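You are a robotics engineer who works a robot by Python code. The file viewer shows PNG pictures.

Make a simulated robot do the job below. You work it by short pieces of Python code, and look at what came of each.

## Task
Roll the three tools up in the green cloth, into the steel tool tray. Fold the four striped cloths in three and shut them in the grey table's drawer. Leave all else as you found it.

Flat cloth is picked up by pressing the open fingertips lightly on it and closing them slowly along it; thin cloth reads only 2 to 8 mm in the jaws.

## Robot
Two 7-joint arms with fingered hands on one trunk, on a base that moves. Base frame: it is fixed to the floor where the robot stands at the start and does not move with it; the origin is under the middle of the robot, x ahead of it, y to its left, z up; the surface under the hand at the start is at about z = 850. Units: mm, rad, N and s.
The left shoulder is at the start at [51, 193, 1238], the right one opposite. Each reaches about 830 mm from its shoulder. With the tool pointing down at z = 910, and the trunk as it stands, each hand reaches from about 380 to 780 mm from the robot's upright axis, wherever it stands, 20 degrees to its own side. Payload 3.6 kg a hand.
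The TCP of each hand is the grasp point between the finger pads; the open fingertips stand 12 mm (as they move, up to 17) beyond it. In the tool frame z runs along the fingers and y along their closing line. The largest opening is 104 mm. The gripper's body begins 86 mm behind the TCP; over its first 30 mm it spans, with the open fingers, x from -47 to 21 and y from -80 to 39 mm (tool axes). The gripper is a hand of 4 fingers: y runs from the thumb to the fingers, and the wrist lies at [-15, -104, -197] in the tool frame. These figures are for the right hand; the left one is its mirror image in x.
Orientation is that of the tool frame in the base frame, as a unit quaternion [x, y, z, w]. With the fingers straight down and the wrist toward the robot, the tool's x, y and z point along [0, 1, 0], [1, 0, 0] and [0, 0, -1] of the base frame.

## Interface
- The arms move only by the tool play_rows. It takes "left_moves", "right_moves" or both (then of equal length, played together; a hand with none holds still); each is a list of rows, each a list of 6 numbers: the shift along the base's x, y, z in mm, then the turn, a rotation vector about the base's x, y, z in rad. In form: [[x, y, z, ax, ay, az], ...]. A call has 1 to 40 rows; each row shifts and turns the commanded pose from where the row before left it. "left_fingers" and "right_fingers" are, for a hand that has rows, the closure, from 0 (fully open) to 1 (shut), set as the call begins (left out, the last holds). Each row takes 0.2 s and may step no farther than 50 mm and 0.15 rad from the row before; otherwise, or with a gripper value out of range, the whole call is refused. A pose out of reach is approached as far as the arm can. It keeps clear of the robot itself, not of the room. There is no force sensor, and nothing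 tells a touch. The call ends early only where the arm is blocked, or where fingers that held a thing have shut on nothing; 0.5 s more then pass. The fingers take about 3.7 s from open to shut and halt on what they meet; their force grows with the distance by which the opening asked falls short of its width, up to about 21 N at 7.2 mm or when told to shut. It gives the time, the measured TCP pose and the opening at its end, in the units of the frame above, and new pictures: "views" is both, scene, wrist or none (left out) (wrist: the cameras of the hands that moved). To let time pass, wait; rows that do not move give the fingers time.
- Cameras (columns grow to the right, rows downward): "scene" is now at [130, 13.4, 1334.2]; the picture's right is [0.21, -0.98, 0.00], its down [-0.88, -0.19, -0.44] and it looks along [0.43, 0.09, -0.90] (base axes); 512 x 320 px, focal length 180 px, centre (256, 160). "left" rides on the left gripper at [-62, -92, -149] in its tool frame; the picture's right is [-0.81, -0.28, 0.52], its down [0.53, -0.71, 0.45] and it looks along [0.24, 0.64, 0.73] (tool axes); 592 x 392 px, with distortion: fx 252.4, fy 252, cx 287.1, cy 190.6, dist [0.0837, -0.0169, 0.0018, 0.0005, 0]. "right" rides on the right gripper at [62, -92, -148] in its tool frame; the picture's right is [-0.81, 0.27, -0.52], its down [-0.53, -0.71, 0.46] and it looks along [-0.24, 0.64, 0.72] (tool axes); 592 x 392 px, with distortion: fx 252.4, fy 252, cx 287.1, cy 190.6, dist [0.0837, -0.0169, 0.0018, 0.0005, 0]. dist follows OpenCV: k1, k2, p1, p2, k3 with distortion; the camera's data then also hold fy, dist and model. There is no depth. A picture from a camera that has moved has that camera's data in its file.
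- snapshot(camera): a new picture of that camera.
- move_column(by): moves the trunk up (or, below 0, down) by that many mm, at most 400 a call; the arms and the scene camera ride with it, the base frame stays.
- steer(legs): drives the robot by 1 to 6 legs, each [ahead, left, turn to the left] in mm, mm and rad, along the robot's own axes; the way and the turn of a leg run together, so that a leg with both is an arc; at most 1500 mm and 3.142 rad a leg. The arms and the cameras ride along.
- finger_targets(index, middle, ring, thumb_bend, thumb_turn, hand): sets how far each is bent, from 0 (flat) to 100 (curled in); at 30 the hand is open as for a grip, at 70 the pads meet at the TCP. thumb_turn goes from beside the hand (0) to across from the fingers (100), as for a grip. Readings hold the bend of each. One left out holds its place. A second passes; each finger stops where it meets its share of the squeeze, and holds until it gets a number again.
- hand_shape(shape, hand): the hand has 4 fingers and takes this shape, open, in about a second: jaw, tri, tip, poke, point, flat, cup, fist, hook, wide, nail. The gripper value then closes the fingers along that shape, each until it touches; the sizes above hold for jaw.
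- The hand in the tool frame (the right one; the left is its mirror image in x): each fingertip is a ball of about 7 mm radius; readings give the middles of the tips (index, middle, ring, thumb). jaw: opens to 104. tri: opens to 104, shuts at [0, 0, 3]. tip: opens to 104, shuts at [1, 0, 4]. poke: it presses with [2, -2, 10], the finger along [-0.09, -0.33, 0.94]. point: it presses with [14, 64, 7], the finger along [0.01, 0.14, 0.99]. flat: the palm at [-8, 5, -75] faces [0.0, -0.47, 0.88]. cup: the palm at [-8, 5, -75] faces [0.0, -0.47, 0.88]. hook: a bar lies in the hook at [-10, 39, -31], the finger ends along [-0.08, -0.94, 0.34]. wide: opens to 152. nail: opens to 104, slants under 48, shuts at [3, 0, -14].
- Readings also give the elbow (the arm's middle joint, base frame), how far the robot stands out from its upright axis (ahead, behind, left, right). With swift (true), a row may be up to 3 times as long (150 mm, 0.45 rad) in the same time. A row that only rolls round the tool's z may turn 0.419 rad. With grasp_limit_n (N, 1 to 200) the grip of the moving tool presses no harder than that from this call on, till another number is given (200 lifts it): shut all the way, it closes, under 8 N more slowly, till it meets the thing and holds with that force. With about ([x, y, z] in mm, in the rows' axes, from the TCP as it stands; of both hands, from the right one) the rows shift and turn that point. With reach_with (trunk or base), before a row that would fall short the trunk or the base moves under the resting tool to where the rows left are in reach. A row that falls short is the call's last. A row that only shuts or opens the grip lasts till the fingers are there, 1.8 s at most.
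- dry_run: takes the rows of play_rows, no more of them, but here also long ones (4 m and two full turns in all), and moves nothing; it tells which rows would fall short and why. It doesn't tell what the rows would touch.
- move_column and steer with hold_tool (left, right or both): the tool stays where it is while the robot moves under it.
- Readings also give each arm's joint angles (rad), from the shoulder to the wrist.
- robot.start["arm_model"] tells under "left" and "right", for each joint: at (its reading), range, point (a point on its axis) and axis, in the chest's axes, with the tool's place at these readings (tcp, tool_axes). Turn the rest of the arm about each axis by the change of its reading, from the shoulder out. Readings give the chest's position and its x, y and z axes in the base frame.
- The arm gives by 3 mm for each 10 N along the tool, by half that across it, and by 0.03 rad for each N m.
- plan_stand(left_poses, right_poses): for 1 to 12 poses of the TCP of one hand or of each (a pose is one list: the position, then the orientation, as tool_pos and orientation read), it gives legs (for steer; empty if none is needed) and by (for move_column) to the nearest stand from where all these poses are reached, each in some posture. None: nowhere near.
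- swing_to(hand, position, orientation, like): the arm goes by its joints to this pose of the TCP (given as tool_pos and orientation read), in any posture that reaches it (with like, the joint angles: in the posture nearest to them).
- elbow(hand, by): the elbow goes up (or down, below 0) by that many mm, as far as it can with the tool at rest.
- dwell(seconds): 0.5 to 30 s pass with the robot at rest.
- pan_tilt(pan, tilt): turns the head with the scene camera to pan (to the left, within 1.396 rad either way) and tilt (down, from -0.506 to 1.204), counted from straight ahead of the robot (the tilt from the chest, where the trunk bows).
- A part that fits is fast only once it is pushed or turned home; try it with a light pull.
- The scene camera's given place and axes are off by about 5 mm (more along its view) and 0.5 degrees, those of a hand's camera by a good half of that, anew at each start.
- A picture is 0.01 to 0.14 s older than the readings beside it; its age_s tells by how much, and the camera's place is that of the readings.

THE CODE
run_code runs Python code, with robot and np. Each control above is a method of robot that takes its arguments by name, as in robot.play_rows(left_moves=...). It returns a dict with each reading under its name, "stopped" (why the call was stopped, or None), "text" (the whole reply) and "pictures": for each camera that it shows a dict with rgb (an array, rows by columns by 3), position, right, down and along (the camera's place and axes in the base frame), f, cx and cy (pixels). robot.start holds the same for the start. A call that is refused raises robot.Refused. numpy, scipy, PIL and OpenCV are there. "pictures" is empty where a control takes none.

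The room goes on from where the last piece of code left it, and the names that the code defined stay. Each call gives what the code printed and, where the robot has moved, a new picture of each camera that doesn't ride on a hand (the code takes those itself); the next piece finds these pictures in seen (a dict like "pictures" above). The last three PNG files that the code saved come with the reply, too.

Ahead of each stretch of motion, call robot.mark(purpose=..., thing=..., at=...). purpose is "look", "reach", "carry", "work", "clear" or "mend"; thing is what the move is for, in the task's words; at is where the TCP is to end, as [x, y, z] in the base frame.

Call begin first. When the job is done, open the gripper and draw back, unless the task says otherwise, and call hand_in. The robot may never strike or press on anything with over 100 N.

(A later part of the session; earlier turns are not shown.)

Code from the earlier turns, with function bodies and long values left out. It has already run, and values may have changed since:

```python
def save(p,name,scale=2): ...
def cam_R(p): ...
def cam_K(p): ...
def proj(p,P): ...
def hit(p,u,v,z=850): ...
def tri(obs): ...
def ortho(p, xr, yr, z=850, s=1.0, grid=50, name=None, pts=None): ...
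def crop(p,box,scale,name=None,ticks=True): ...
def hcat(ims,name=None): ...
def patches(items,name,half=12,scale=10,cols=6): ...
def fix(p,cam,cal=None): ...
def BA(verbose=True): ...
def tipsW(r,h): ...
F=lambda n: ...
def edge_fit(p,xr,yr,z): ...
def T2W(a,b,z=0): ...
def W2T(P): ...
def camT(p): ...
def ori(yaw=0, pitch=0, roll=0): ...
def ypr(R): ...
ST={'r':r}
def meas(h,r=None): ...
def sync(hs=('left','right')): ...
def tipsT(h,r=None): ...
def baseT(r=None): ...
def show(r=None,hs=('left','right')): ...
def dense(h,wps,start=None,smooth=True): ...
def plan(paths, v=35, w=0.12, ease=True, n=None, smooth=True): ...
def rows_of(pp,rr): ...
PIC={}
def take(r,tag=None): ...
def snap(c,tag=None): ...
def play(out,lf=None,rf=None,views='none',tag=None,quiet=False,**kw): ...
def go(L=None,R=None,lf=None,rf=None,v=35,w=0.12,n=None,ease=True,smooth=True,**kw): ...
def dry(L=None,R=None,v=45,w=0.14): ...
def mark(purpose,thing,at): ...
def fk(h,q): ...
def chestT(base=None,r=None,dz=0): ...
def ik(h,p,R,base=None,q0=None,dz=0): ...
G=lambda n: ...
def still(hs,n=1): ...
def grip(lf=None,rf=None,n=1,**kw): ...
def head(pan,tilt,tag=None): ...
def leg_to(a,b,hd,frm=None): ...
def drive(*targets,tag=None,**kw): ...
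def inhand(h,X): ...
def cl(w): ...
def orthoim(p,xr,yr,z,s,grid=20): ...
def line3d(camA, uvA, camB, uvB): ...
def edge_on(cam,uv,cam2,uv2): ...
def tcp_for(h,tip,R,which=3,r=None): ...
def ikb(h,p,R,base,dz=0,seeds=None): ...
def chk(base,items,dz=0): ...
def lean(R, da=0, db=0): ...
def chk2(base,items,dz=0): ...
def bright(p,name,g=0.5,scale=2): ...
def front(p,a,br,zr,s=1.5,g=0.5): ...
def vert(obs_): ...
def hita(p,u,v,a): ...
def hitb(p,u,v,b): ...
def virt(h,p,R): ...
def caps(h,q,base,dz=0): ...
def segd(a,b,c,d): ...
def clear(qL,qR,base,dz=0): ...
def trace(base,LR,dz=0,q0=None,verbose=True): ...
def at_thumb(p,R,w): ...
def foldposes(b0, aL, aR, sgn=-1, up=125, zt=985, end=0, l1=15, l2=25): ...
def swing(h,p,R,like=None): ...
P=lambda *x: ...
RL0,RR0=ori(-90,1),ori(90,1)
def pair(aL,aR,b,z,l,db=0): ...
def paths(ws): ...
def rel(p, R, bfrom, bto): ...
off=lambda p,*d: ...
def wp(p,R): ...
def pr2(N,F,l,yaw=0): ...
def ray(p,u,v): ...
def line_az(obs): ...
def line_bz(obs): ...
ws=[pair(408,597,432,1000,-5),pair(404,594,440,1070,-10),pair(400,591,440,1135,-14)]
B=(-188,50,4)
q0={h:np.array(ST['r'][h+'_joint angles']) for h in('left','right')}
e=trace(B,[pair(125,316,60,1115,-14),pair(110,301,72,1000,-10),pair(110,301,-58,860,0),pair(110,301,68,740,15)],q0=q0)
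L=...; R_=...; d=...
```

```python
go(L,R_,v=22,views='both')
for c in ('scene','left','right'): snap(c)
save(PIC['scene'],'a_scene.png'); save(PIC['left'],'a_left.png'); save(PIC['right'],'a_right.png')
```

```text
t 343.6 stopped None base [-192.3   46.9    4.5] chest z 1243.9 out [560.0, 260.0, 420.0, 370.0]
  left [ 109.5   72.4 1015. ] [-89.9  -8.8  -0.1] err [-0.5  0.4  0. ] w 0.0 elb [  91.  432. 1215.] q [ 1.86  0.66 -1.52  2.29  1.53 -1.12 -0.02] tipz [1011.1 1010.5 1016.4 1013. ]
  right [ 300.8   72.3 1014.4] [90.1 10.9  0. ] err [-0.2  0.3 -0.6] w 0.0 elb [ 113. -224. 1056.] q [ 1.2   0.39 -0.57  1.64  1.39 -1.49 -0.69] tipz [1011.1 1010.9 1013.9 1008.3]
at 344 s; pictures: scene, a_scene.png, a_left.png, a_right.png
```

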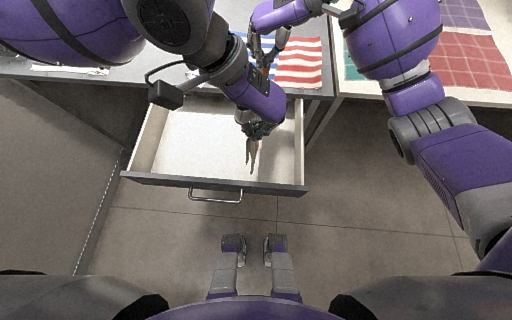

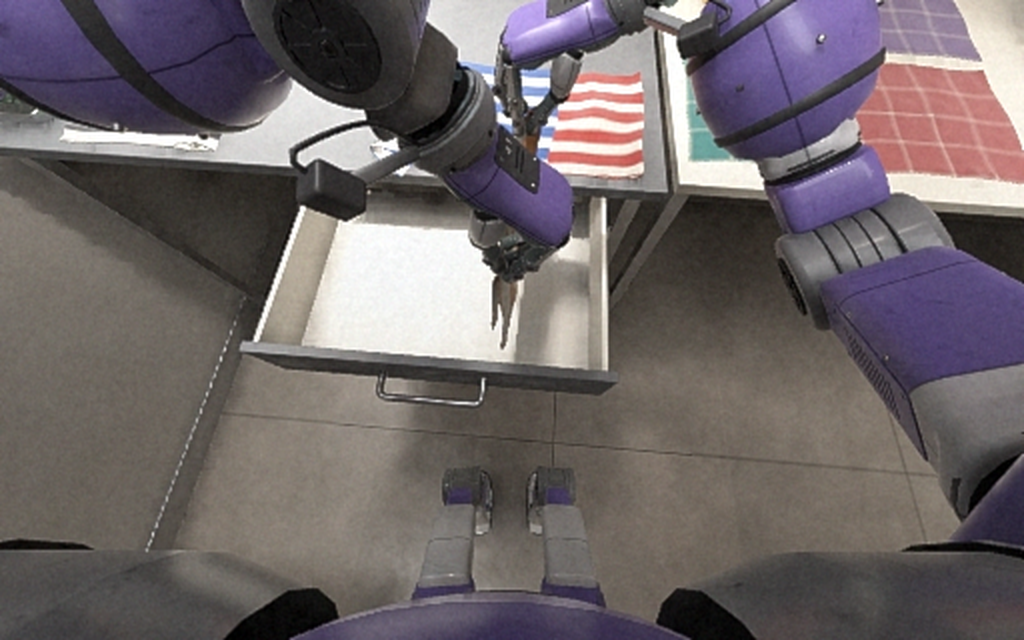

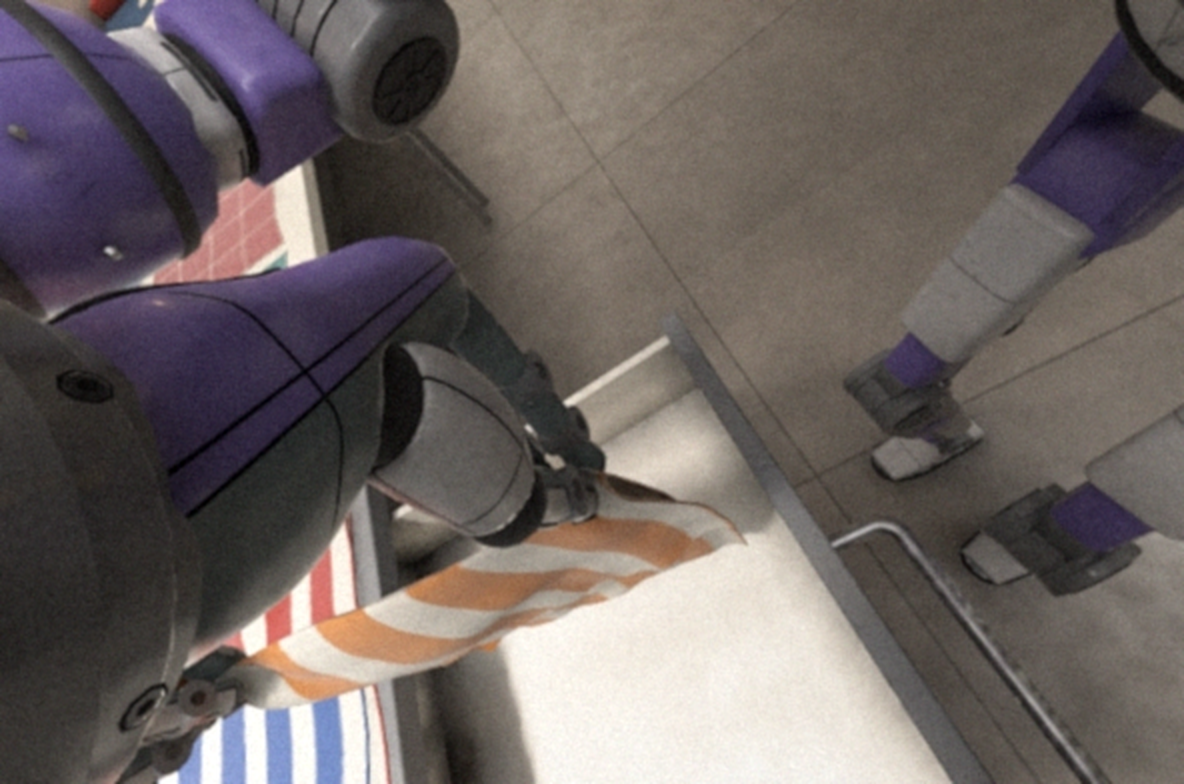

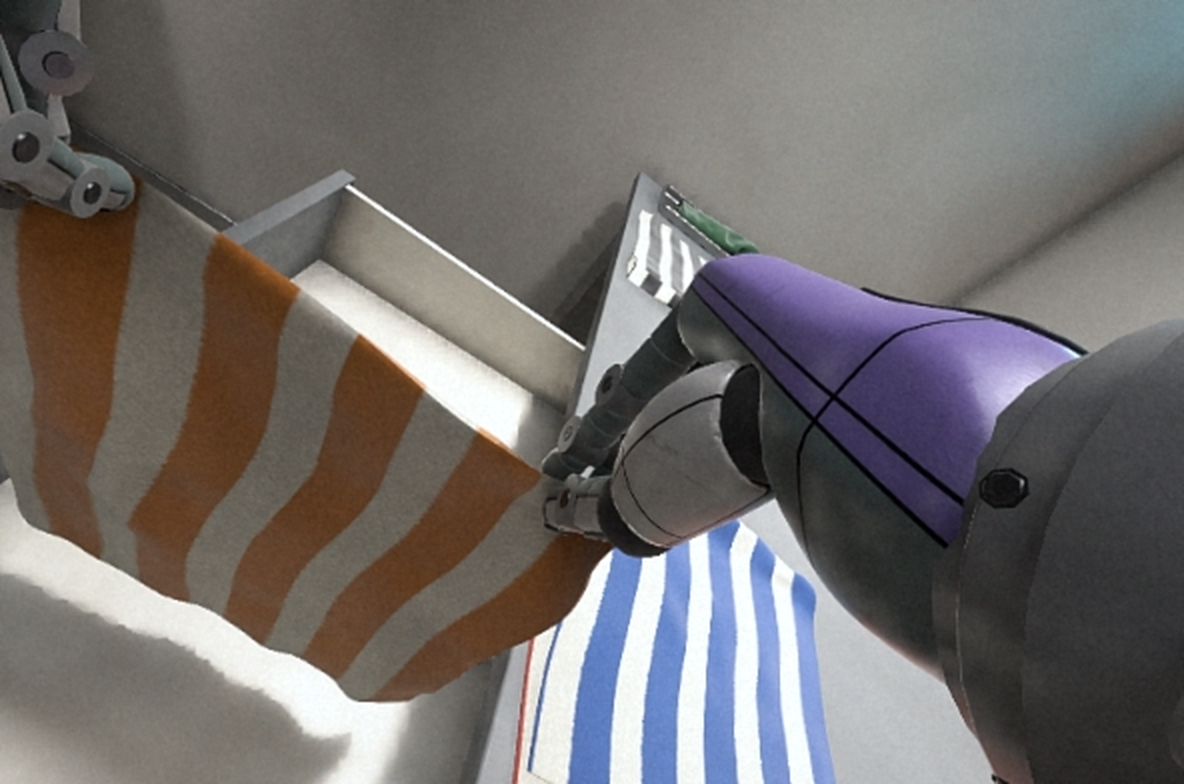

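```python
S,Lc,Rc=PIC['scene'],PIC['left'],PIC['right']
print('left floor',line_bz([(S,152.5,170),(S,167.5,114),(Rc,162,131),(Rc,264,196)]))
print('left floor by b=437',[hitb(Rc,u,v,437).round(0) for u,v in[(160,130),(264,196)]],[hitb(S,u,v,437).round(0) for u,v in[(152.5,170),(167.5,114)]])
print('left top inner',[hitb(Rc,u,v,437).round(0) for u,v in[(174,95),(290,175)]])
print('front-left floor by a=64',hita(Rc,160,130,64).round(0),hita(Rc,145,139,64).round(0))
print('right floor',line_bz([(S,294.5,180),(S,295,115),(Lc,347,195),(Lc,305,222)]),[hitb(Lc,u,v,-70).round(0) for u,v in[(347,195),(305,222)]])
print('right top',line_bz([(S,302.5,180),(S,301.5,105),(Lc,333,171),(Lc,287,199)]))
for s,l in [((251,174),(372,271)),((246,165),(372,271)),((251,174),(365,258))]:
    q=tri([(S,*s),(Lc,*l)]);print(q[0].round(0),np.round(q[1],1))
q=tri([(S,251,174),(Rc,10,257)]);print(q)
crop(S,(230,120,310,200),9,'c1.png');crop(Rc,(130,70,300,220),5,'c2.png')
```

```text
left floor [432.702 722.934]
left floor by b=437 [array([ 68., 437., 720.]), array([351., 437., 718.])] [array([101., 437., 710.]), array([332., 437., 723.])]
left top inner [array([ 70., 437., 820.]), array([364., 437., 818.])]
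front-left floor by a=64 [ 64. 448. 710.] [ 64. 389. 718.]
right floor [-73.957 696.697] [array([ 75., -70., 709.]), array([178., -70., 702.])]
right top [-73.254 812.2  ]
[ 99.  81. 767.] [0.  0.1]
[ 88.  95. 872.] [1.5 3.9]
[ 87.  76. 824.] [1.9 4.5]
(array([100.352,  81.465, 761.98 ]), [0.006463480068444141, 0.048201941331800925])
at 344 s; pictures: c1.png, c2.png
```

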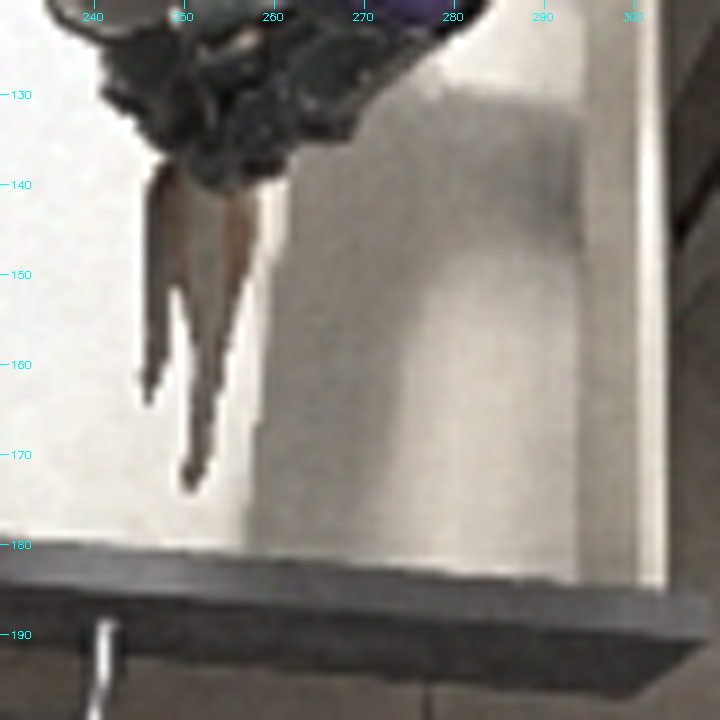

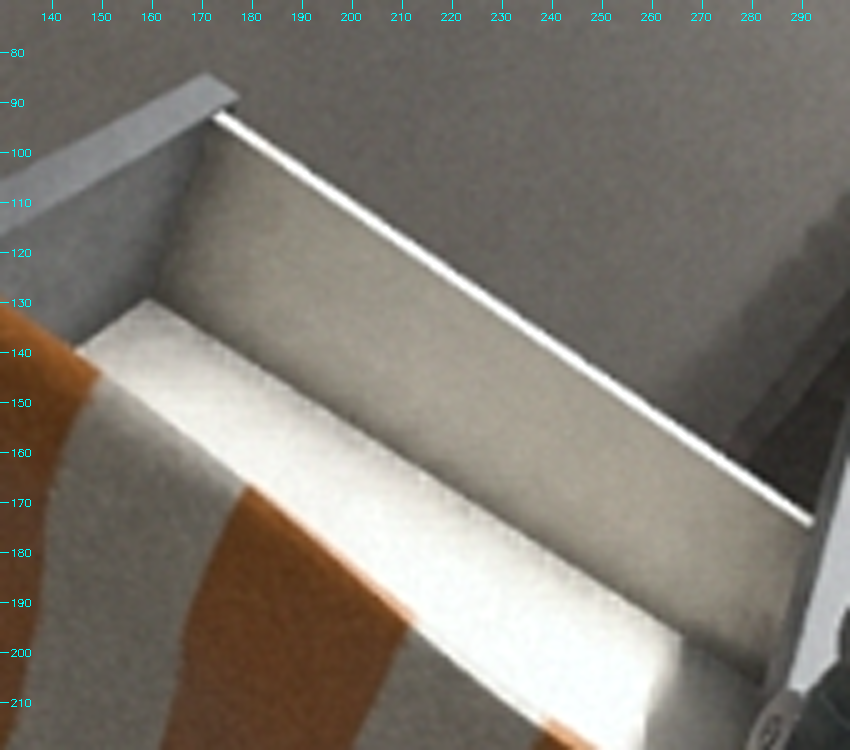

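```python
crop(Lc,(225,220,385,340),6,'c1.png')
for a in (80,90,100): print(hita(S,246,165,a).round(0), proj(Lc,hita(S,246,165,a)).round(0))
```

```text
[ 80.  89. 905.] [[366. 258.]]
[ 90.  92. 876.] [[365. 268.]]
[100.  94. 848.] [[364. 276.]]
at 344 s; pictures: c1.png
```

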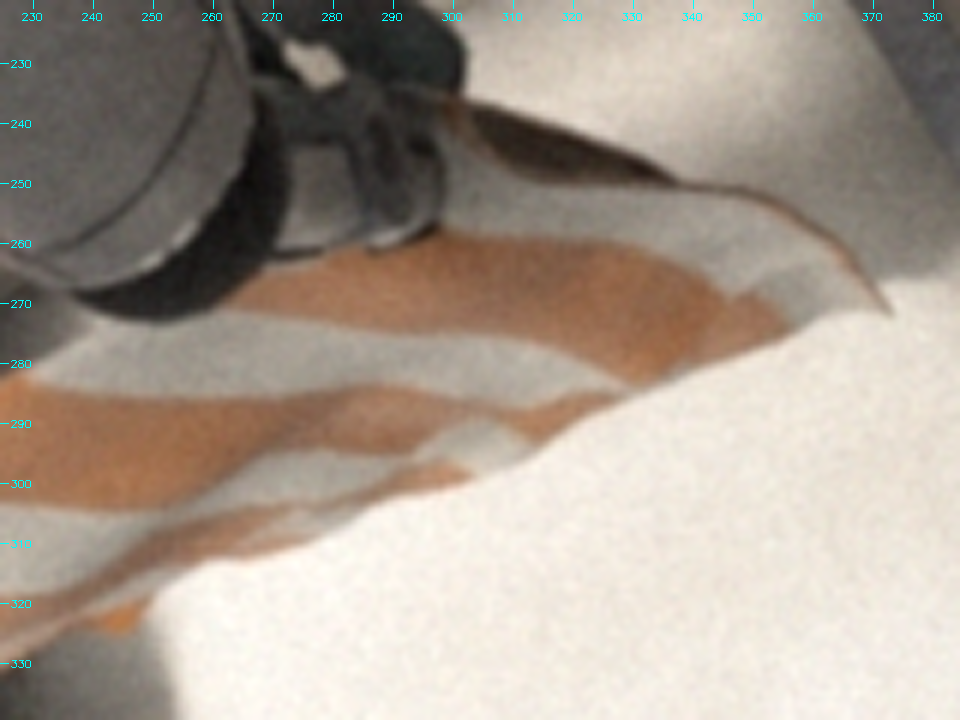

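```python
mark('work','orange striped cloth',(110,74,742))
ws=[pair(110,301,70,988,-9),pair(110,301,60,972,-8),pair(110,301,-51,859,0)]
L,R_=paths(ws)
d=dry(L+paths([pair(110,301,74,742,15)])[0],R_+paths([pair(110,301,74,742,15)])[1]); assert 'every row is in reach' in d['text']
go(L,R_,v=20,views='both')
save(PIC['scene'],'a_scene.png'); save(PIC['left'],'a_left.png'); save(PIC['right'],'a_right.png')
```

```text
every row is in reach
left fingertips at the last pose, as now bent (base frame): [[112.0, 59.0, 738.0], [131.0, 56.0, 738.0], [145.0, 61.0, 742.0], [122.0, 69.0, 736.0]]
right fingertips at the last pose, as now bent (base frame): [[301.0, 38.0, 737.0], [319.0, 36.0, 737.0], [335.0, 32.0, 742.0], [306.0, 24.0, 740.0]]
t 347.2 stopped None base [-192.3   46.9    4.5] chest z 1244.2 out [540.0, 260.0, 330.0, 430.0]
  left [109.8 -50.5 858.6] [-90.1   1.   -0. ] err [-0.2  0.5 -0.4] w 0.0 elb [ 101.  344. 1093.] q [ 1.46  0.34 -1.7   1.94  1.04 -0.82 -0.  ] tipz [854.8 854.3 859.4 854.9]
  right [301.1 -51.1 858.5] [90.2  0.9 -0.2] err [ 0.1 -0.1 -0.5] w 0.0 elb [  55. -282. 1028.] q [ 0.97  0.58 -0.58  1.49  1.34 -1.4  -1.06] tipz [854.5 854.5 858.2 854.4]
at 348 s; pictures: scene, a_scene.png, a_left.png, a_right.png
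```

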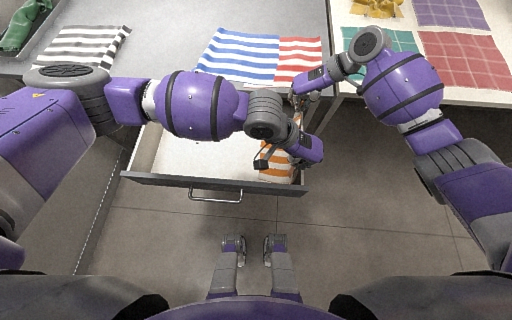

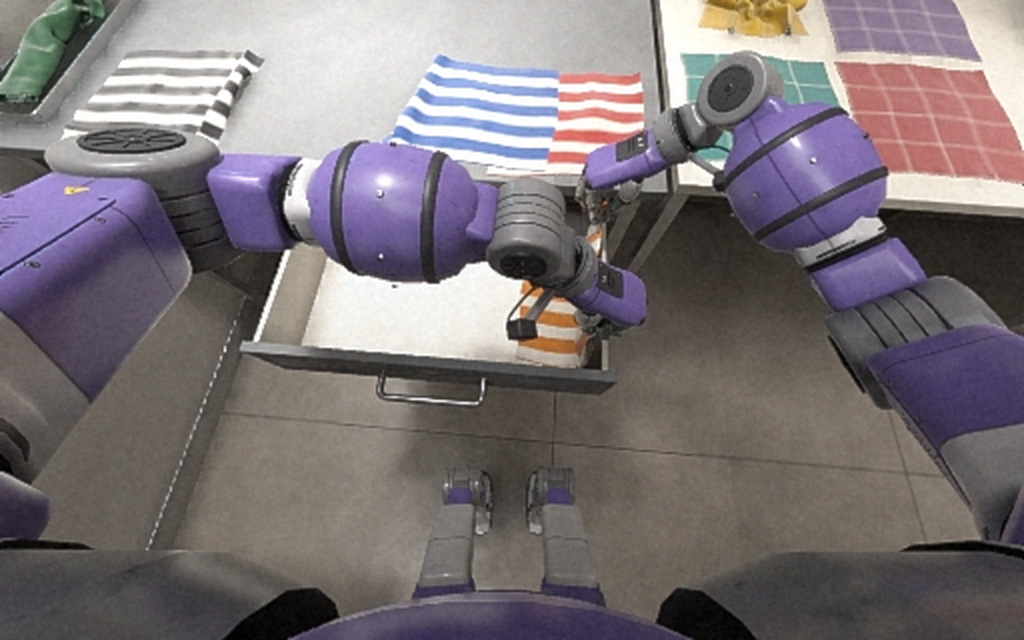

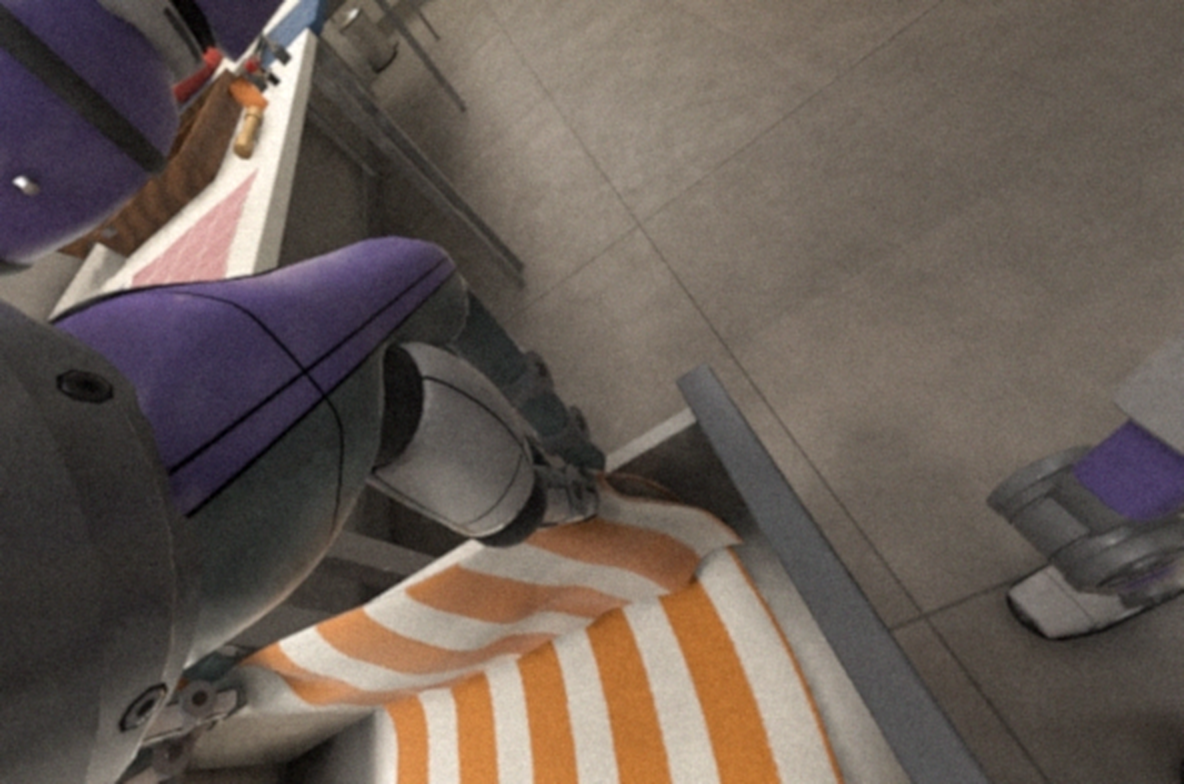

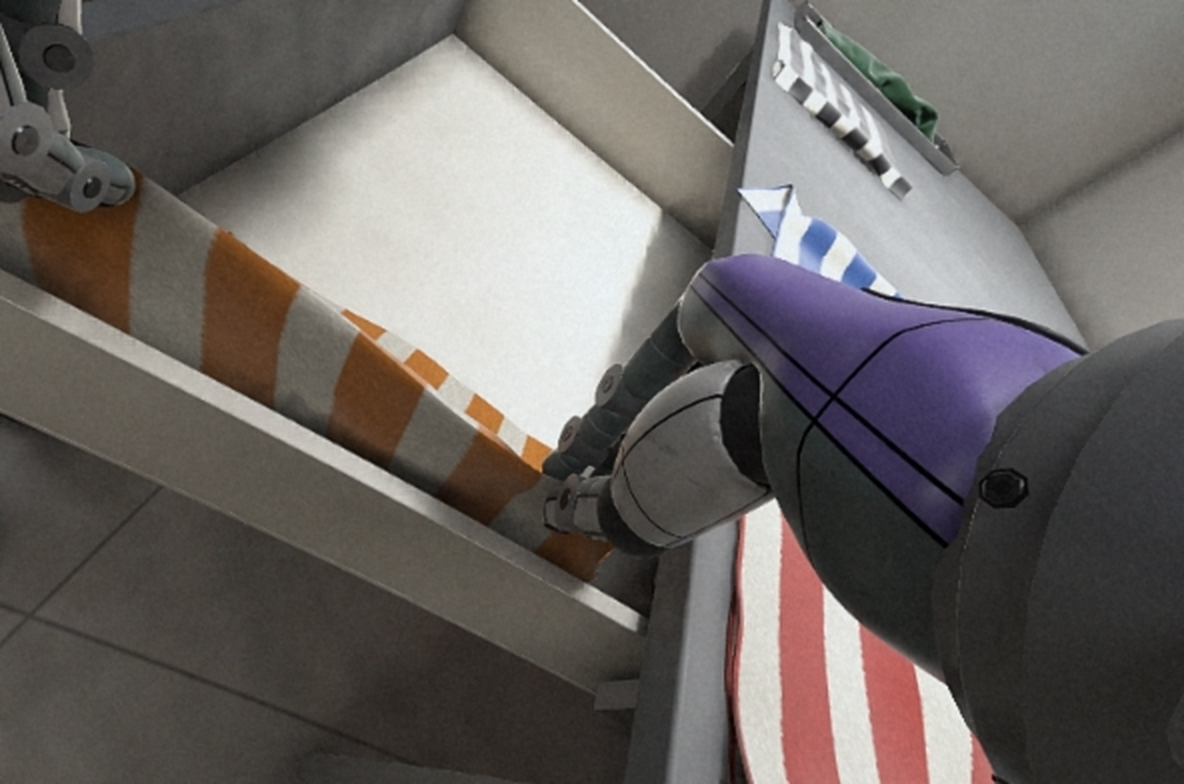

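```python
print(hit(PIC['scene'],258.5,178,722).round(0),hit(PIC['right'],172,155,722).round(0),hit(PIC['right'],270,222,722).round(0),[hit(PIC['left'],370,271,z).round(0) for z in(724,735,745)],[hit(PIC['left'],200,349,z).round(0) for z in(724,735,745)])
ws=[pair(110,301,-42,857,1),pair(110,301,-27,846,3),pair(110,301,18,801,8),pair(110,301,60,759,14),pair(110,301,76,742,16)]
L,R_=paths(ws)
go(L,R_,v=18,views='both')
save(PIC['scene'],'a_scene.png'); save(PIC['left'],'a_left.png'); save(PIC['right'],'a_right.png')
```

```text
[100.  56. 722.] [172.  56. 722.] [325.  47. 722.] [array([ 87., -48., 724.]), array([ 85., -44., 735.]), array([ 84., -40., 745.])] [array([329., -61., 724.]), array([317., -57., 735.]), array([307., -53., 745.])]
t 352.7 stopped None base [-192.3   46.9    4.5] chest z 1244.1 out [560.0, 260.0, 450.0, 300.0]
  left [109.5  76.3 742.1] [-89.7  17.3  -0.2] err [-0.5  0.3  0.1] w 0.0 elb [  -4.  444. 1052.] q [ 1.13  0.73 -1.65  1.7   1.94 -0.41 -1.37] tipz [738.9 738.4 741.9 735.8]
  right [300.7  75.2 741.6] [ 90.2 -14.7   0.2] err [-0.3 -0.8 -0.4] w 0.0 elb [  89. -147. 1012.] q [ 1.08  0.15 -0.88  1.04  0.93 -1.23 -0.94] tipz [736.9 736.9 741.2 740.8]
at 353 s; pictures: scene, a_scene.png, a_left.png, a_right.png
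```

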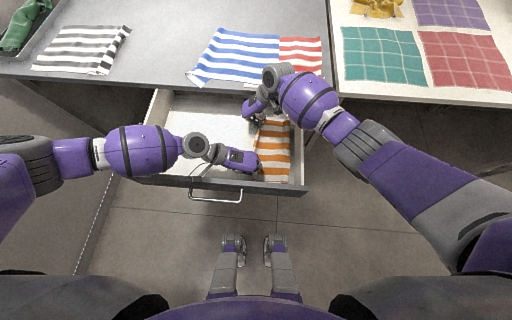

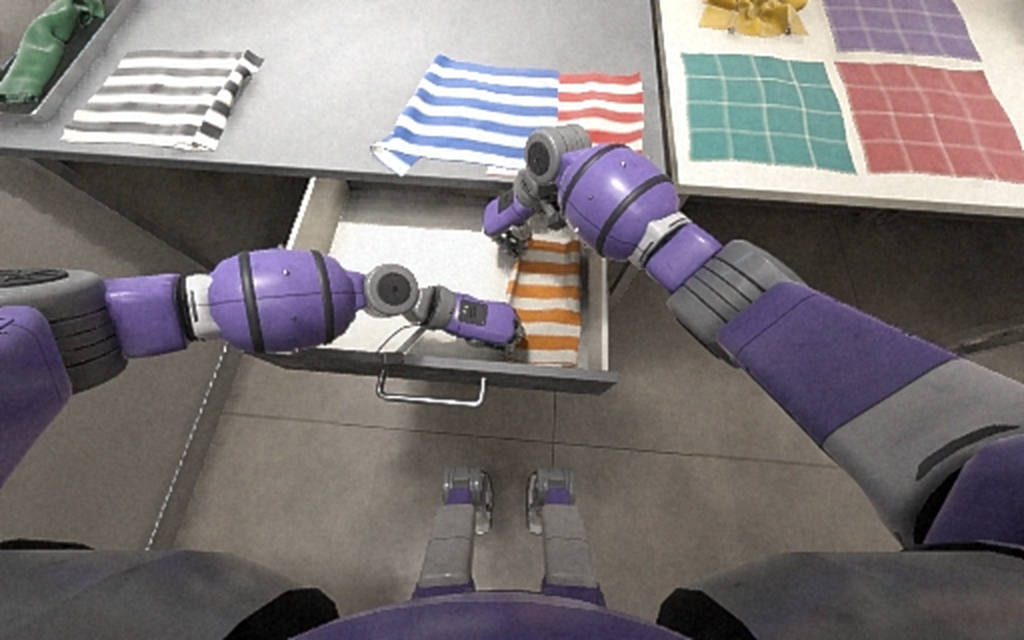

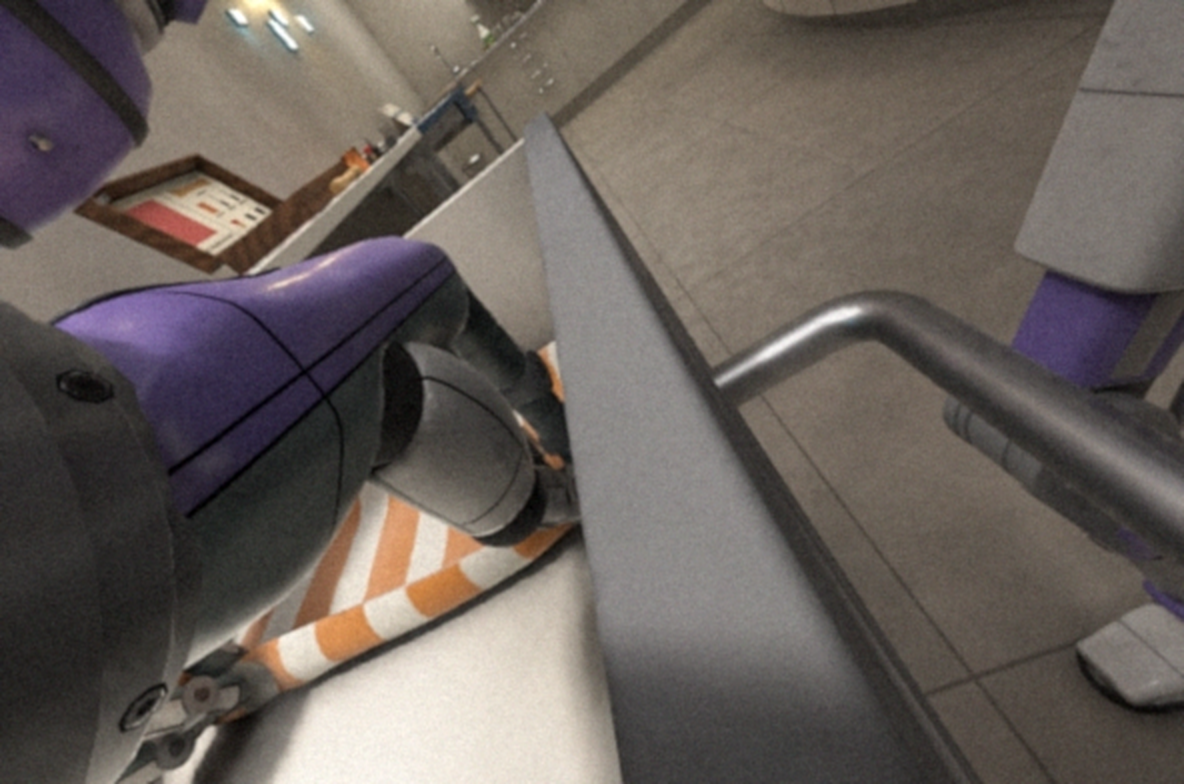

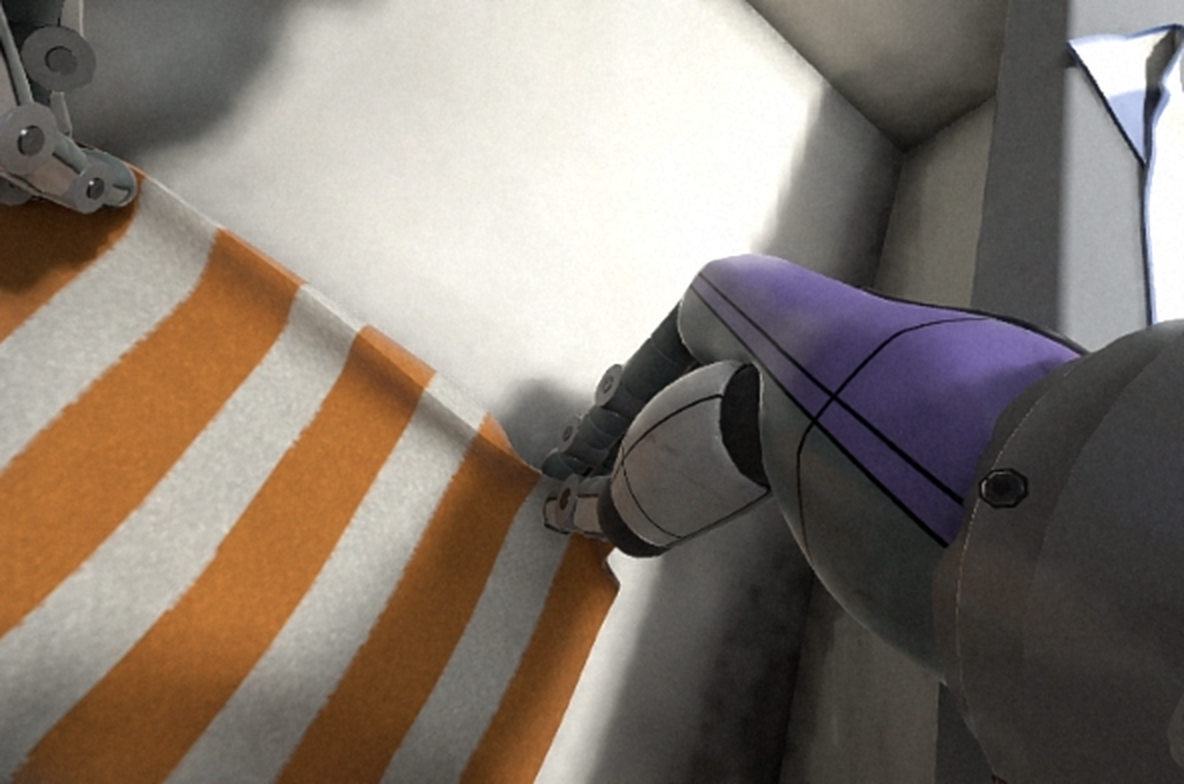

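```python
mark('clear','orange striped cloth',(112,95,900))
grip(cl(24),cl(24),n=1,quiet=True)
L=[(P(110,80,765),lean(RL0,0,15)),(P(115,120,880),lean(RL0,0,6))]
R_=[(P(300,79,765),lean(RR0,0,15)),(P(296,88,880),lean(RR0,0,4))]
go(L,R_,lf=cl(46),rf=cl(46),v=28,views='both')
hcat([orthoim(PIC[c],(50,380),(-90,160),726,1.7,20) for c in ['scene','left','right']],'o1.png');
save(PIC['left'],'a_left.png'); save(PIC['right'],'a_right.png')
```

```text
t 356.7 stopped None base [-192.3   46.9    4.5] chest z 1244.1 out [550.0, 260.0, 500.0, 340.0]
  left [114.7 120.1 880.4] [-89.8   7.4  -0. ] err [-0.3  0.1  0.4] w 46.2 elb [  17.  494. 1168.] q [ 1.64  0.94 -1.86  2.15  1.56 -0.54 -0.63] tipz [880.  879.9 884.1 873.6]
  right [295.5  87.9 879.9] [90.1 -3.1 -0.1] err [-0.5 -0.1 -0.1] w 46.5 elb [  95. -189. 1023.] q [ 1.1   0.28 -0.73  1.47  1.09 -1.43 -0.77] tipz [874.  874.7 877.2 879. ]
at 357 s; pictures: scene, o1.png, a_left.png, a_right.png
```

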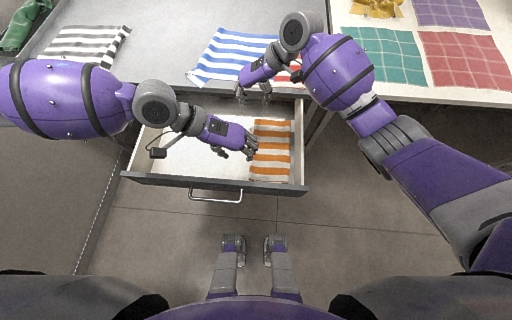

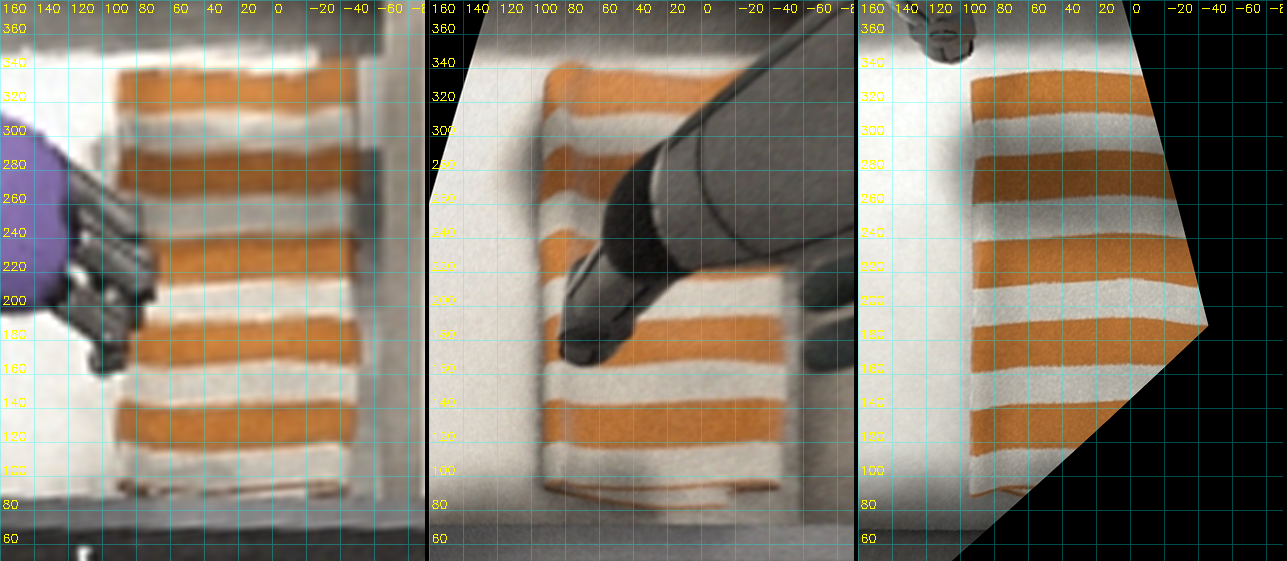

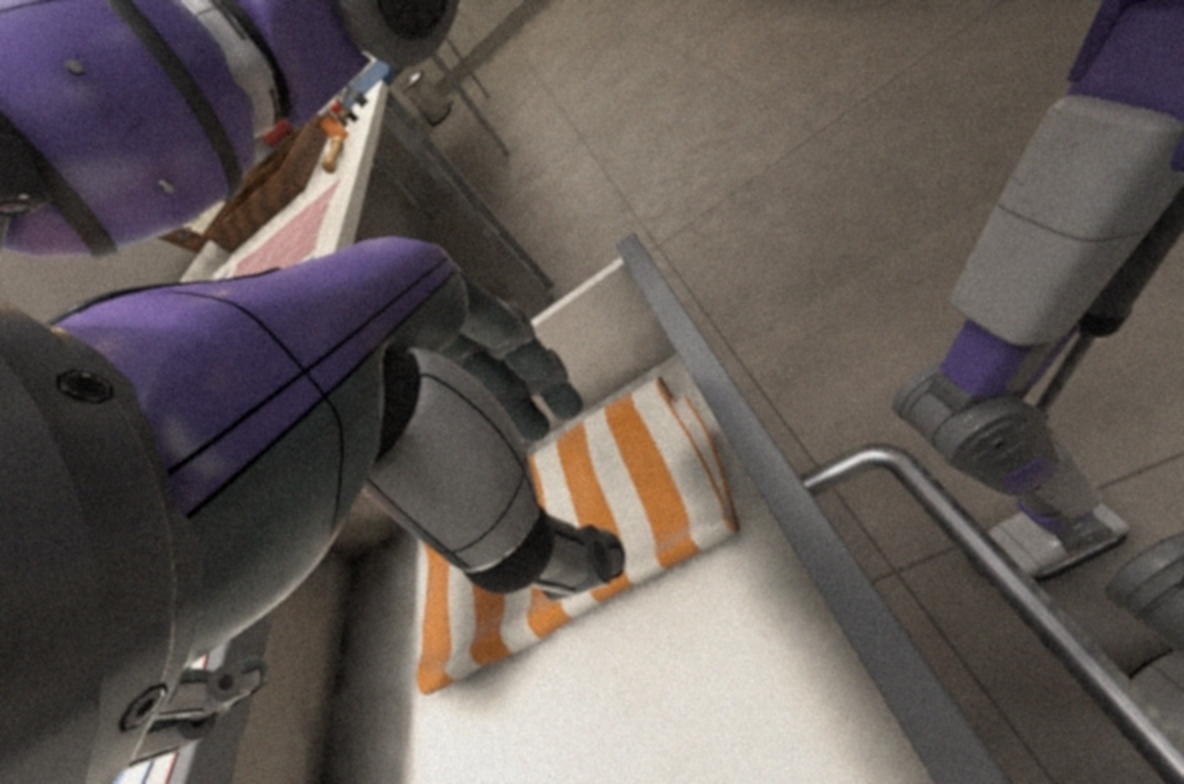

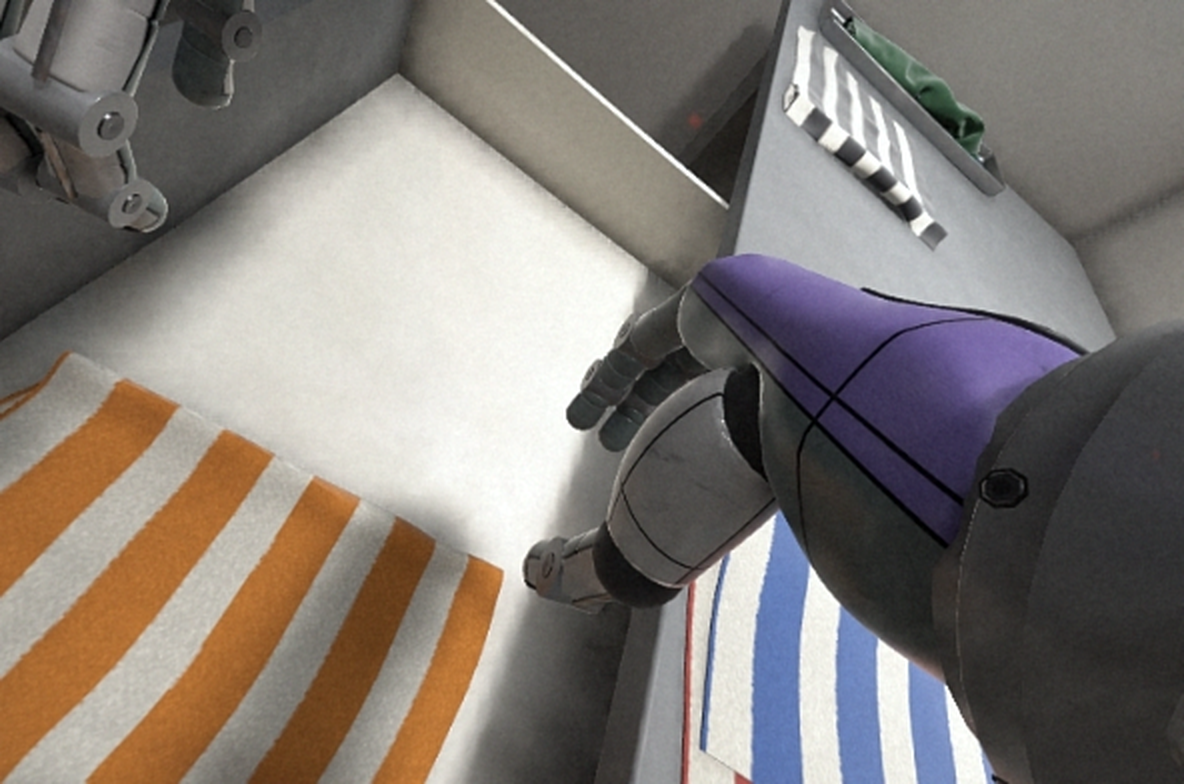

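```python
B=(25,555,-15);B0=baseT()
Lt=rel(P(597,748,925),RL0,B,B0);Rt=rel(P(405,748,925),RR0,B,B0)
print(Lt[0],Rt[0])
L=[(P(160,270,915),ori(-82,3)),(P(255,385,925),ori(-74,1)),Lt]
R_=[(P(225,110,915),ori(95,0)),(P(130,215,925),ori(103,1)),Rt]
out=plan({'left':L,'right':R_},40,0.13,True,None,True)
q0={h:np.array(ST['r'][h+'_joint angles']) for h in('left','right')}
trace(None,[((out['left'][0][i],out['left'][1][i]),(out['right'][0][i],out['right'][1][i])) for i in range(0,len(out['left'][0]),1)],q0=q0)
d=dry(L,R_)
q0={'left':np.array([1.2,0.3,-0.7,1.2,1.2,-1.4,-0.9]),'right':np.array([1.2,0.4,-1.1,1.7,1.4,-1.1,-0.8])}
trace(B,[pair(597,405,748,861,0),pair(590,398,735,1000,5),pair(585,393,720,1135,12)],q0=q0)
```

```text
[282.33  420.027 925.   ] [101.372 355.853 925.   ]
  l e0 q[ 1.2  0.9 -1.4  2.1  1.5 -0.8 -0.7] r e0 q[ 1.1  0.3 -0.7  1.5  1.1 -1.4 -0.8] hands 106 palm/palm body 182 Lcam table 66 Rpalm maxb 544
  l e0 q[ 1.   0.9 -1.1  2.2  1.4 -1.  -0.7] r e0 q[ 1.1  0.3 -0.7  1.5  1.1 -1.5 -0.8] hands 102 palm/palm body 187 Lcam table 70 Rpalm maxb 540
  l e0 q[ 0.8  0.9 -0.8  2.2  1.5 -1.1 -0.8] r e0 q[ 1.1  0.3 -0.7  1.6  1.1 -1.5 -0.8] hands 92 palm/palm body 201 Lcam table 78 Rpalm maxb 542
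  l e0 q[ 0.7  0.9 -0.6  2.1  1.5 -1.2 -0.8] r e0 q[ 1.   0.3 -0.7  1.6  1.1 -1.5 -0.7] hands 83 palm/palm body 219 Rfore table 88 Rpalm maxb 545
  l e0 q[ 0.6  0.9 -0.4  2.1  1.5 -1.3 -0.9] r e0 q[ 1.   0.3 -0.7  1.7  1.1 -1.5 -0.7] hands 79 palm/palm body 215 Rbulb table 96 Rpalm maxb 543
  l e0 q[ 0.6  0.9 -0.3  2.   1.5 -1.4 -0.9] r e0 q[ 1.   0.3 -0.7  1.8  1.1 -1.5 -0.6] hands 81 palm/palm body 205 Rbulb table 101 Rpalm maxb 539
  l e0 q[ 0.6  0.9 -0.2  1.9  1.5 -1.5 -1. ] r e0 q[ 1.   0.3 -0.8  1.8  1.1 -1.5 -0.6] hands 86 palm/palm body 192 Rbulb table 102 Rupper maxb 532
  l e0 q[ 0.7  0.8 -0.2  1.8  1.5 -1.6 -1.1] r e0 q[ 1.   0.3 -0.8  1.9  1.1 -1.5 -0.5] hands 94 palm/palm body 174 Rbulb table 98 Rupper maxb 525
  l e0 q[ 0.8  0.8 -0.2  1.6  1.5 -1.7 -1.1] r e0 q[ 1.   0.2 -0.9  1.9  1.  -1.5 -0.5] hands 110 palm/palm body 156 Rbulb table 95 Rupper maxb 531
  l e0 q[ 0.9  0.7 -0.2  1.5  1.4 -1.7 -1.2] r e0 q[ 1.   0.1 -0.9  1.9  1.  -1.5 -0.5] hands 124 palm/palm body 142 Rbulb table 95 Rupper maxb 543
  l e0 q[ 0.9  0.7 -0.1  1.4  1.4 -1.7 -1.2] r e0 q[ 1.   0.  -1.   1.8  1.  -1.5 -0.5] hands 126 palm/palm body 135 Rbulb table 98 Rupper maxb 555
  l e0 q[ 1.   0.7 -0.2  1.3  1.4 -1.7 -1.2] r e0 q[ 1.1 -0.1 -1.   1.7  0.9 -1.5 -0.5] hands 123 bulb/palm body 129 Rbulb table 104 Rupper maxb 566
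  l e0 q[ 1.   0.7 -0.2  1.3  1.4 -1.7 -1.3] r e0 q[ 1.1 -0.2 -1.   1.6  0.9 -1.4 -0.5] hands 94 bulb/palm body 127 Rbulb table 112 Rpalm maxb 575
  l e0 q[ 1.   0.7 -0.1  1.3  1.4 -1.7 -1.3] r e0 q[ 1.1 -0.3 -1.1  1.4  0.9 -1.4 -0.5] hands 69 bulb/palm body 121 Rfore table 112 Rpalm maxb 578
  l e0 q[ 1.   0.7 -0.1  1.3  1.4 -1.7 -1.3] r e0 q[ 1.1 -0.3 -1.   1.4  0.9 -1.4 -0.6] hands 57 bulb/palm body 114 Rfore table 112 Rpalm maxb 579
every row is in reach
left fingertips at the last pose, as now bent (base frame): [[334.0, 351.0, 922.0], [351.0, 354.0, 921.0], [368.0, 357.0, 925.0], [327.0, 412.0, 921.0]]
right fingertips at the last pose, as now bent (base frame): [[134.0, 368.0, 921.0], [150.0, 372.0, 921.0], [166.0, 376.0, 924.0], [152.0, 310.0, 921.0]]
  l e0 q[ 1.   0.7 -0.3  1.1  1.4 -1.5 -1.4] r e0 q[ 1.1 -0.3 -1.2  1.3  1.  -1.2 -0.6] hands 74 bulb/palm body 124 Rfore table 48 Rpalm maxb 936
  l e0 q[ 1.1  0.8 -0.1  1.4  1.5 -1.8 -1.1] r e0 q[ 1.3 -0.3 -1.1  1.5  1.  -1.6 -0.4] hands 56 bulb/palm body 120 Rbulb table 175 Rupper maxb 946
  l e0 q[ 1.3  0.7 -0.1  1.4  1.6 -1.9 -0.9] r e0 q[ 1.8 -0.4 -1.   1.4  1.3 -1.7 -0.2] hands 56 fore/palm body 128 Rfore table 222 Lupper maxb 934
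at 357 s; pictures: scene
```

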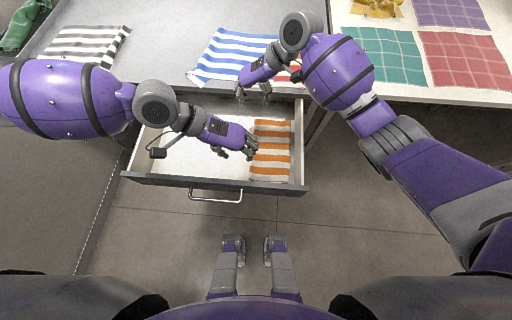

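```python
B=(20,625,-12)
Lt=rel(P(597,748,925),RL0,B,B0);Rt=rel(P(405,748,925),RR0,B,B0)
print(Lt[0],Rt[0])
L=[(P(165,250,915),ori(-82,3)),(P(265,335,925),ori(-76,1)),Lt]
R_=[(P(230,95,915),ori(95,0)),(P(150,160,925),ori(102,1)),Rt]
out=plan({'left':L,'right':R_},40,0.13,True,None,True)
q0={h:np.array(ST['r'][h+'_joint angles']) for h in('left','right')}
trace(None,[((out['left'][0][i],out['left'][1][i]),(out['right'][0][i],out['right'][1][i])) for i in range(0,len(out['left'][0]),2)],q0=q0)
d=dry(L,R_); assert 'every row is in reach' in d['text']
mark('reach','black striped cloth',(597,748,861))
go(L,R_,v=40,w=0.13)
drive(B)
snap('left');snap('right')
hcat([orthoim(PIC[c],(350,680),(580,930),853,1.3,20) for c in ['scene','left','right']],'o1.png');
save(PIC['left'],'a_left.png');save(PIC['right'],'a_right.png')
```

```text
[325.91  328.991 925.   ] [141.842 274.376 925.   ]
  l e0 q[ 1.2  0.9 -1.4  2.1  1.5 -0.8 -0.7] r e0 q[ 1.1  0.3 -0.7  1.5  1.1 -1.4 -0.8] hands 106 palm/palm body 182 Lcam table 66 Rpalm maxb 544
  l e0 q[ 1.   1.  -1.   2.2  1.5 -1.  -0.7] r e0 q[ 1.1  0.3 -0.7  1.6  1.1 -1.5 -0.7] hands 89 palm/palm body 203 Lcam table 80 Rpalm maxb 555
  l e0 q[ 0.8  1.  -0.7  2.1  1.6 -1.2 -0.9] r e0 q[ 1.   0.3 -0.7  1.7  1.1 -1.5 -0.7] hands 75 palm/palm body 215 Rbulb table 98 Rpalm maxb 562
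  l e0 q[ 0.8  0.9 -0.4  1.8  1.6 -1.4 -1. ] r e0 q[ 1.   0.3 -0.7  1.9  1.1 -1.5 -0.6] hands 91 palm/palm body 189 Rbulb table 99 Rupper maxb 549
  l e0 q[ 0.9  0.8 -0.4  1.5  1.5 -1.5 -1.1] r e0 q[ 1.   0.2 -0.8  1.9  1.1 -1.5 -0.5] hands 122 palm/palm body 158 Rcam table 93 Rupper maxb 521
  l e0 q[ 1.1  0.7 -0.4  1.3  1.4 -1.6 -1.1] r e0 q[ 1.   0.1 -0.9  1.8  1.  -1.5 -0.5] hands 115 palm/palm body 148 Rbulb table 101 Rupper maxb 503
  l e0 q[ 1.1  0.6 -0.3  1.3  1.3 -1.6 -1.2] r e0 q[ 1.1 -0.1 -1.   1.6  1.  -1.5 -0.6] hands 73 bulb/palm body 146 Rbulb table 112 Rpalm maxb 495
every row is in reach
left fingertips at the last pose, as now bent (base frame): [[364.0, 255.0, 922.0], [381.0, 257.0, 922.0], [398.0, 259.0, 926.0], [360.0, 316.0, 921.0]]
right fingertips at the last pose, as now bent (base frame): [[165.0, 283.0, 921.0], [181.0, 285.0, 921.0], [197.0, 289.0, 924.0], [180.0, 223.0, 921.0]]
t 359.6 stopped None base [-192.3   46.8    4.5] chest z 1243.9 out [590.0, 260.0, 490.0, 260.0]
  left [325.5 329.2 925. ] [-73.5   1.2   0. ] err [-0.4  0.3  0. ] w 46.2 elb [  33.  487. 1193.] q [ 1.75  0.9  -1.65  1.25  2.18 -1.02 -1.26] tipz [921.3 921.2 925.4 921.6]
  right [141.2 274.1 925.1] [106.4   0.8  -0.2] err [-0.7 -0.3  0.1] w 46.5 elb [  94.  -82. 1024.] q [ 1.14 -0.05 -1.03  1.6   1.02 -1.42 -0.52] tipz [921.4 921.9 924.5 922.1]
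t 365.2 stopped None base [ 23.1 626.3 -12.9] chest z 1243.9 out [590.0, 260.0, 490.0, 260.0]
  left [604.7 738.  925. ] [-90.8   1.2  -0. ] err [0. 0. 0.] w 46.2 elb [ 373.  977. 1193.] q [ 1.75  0.9  -1.65  1.26  2.18 -1.02 -1.26] tipz [921.3 921.2 925.4 921.6]
  right [412.8 740.6 925. ] [89.1  1.  -0.2] err [0. 0. 0.] w 46.5 elb [ 261.  415. 1023.] q [ 1.14 -0.05 -1.03  1.6   1.02 -1.42 -0.52] tipz [921.4 922.  924.5 921.8]
at 365 s; pictures: scene, o1.png, a_left.png, a_right.png
```

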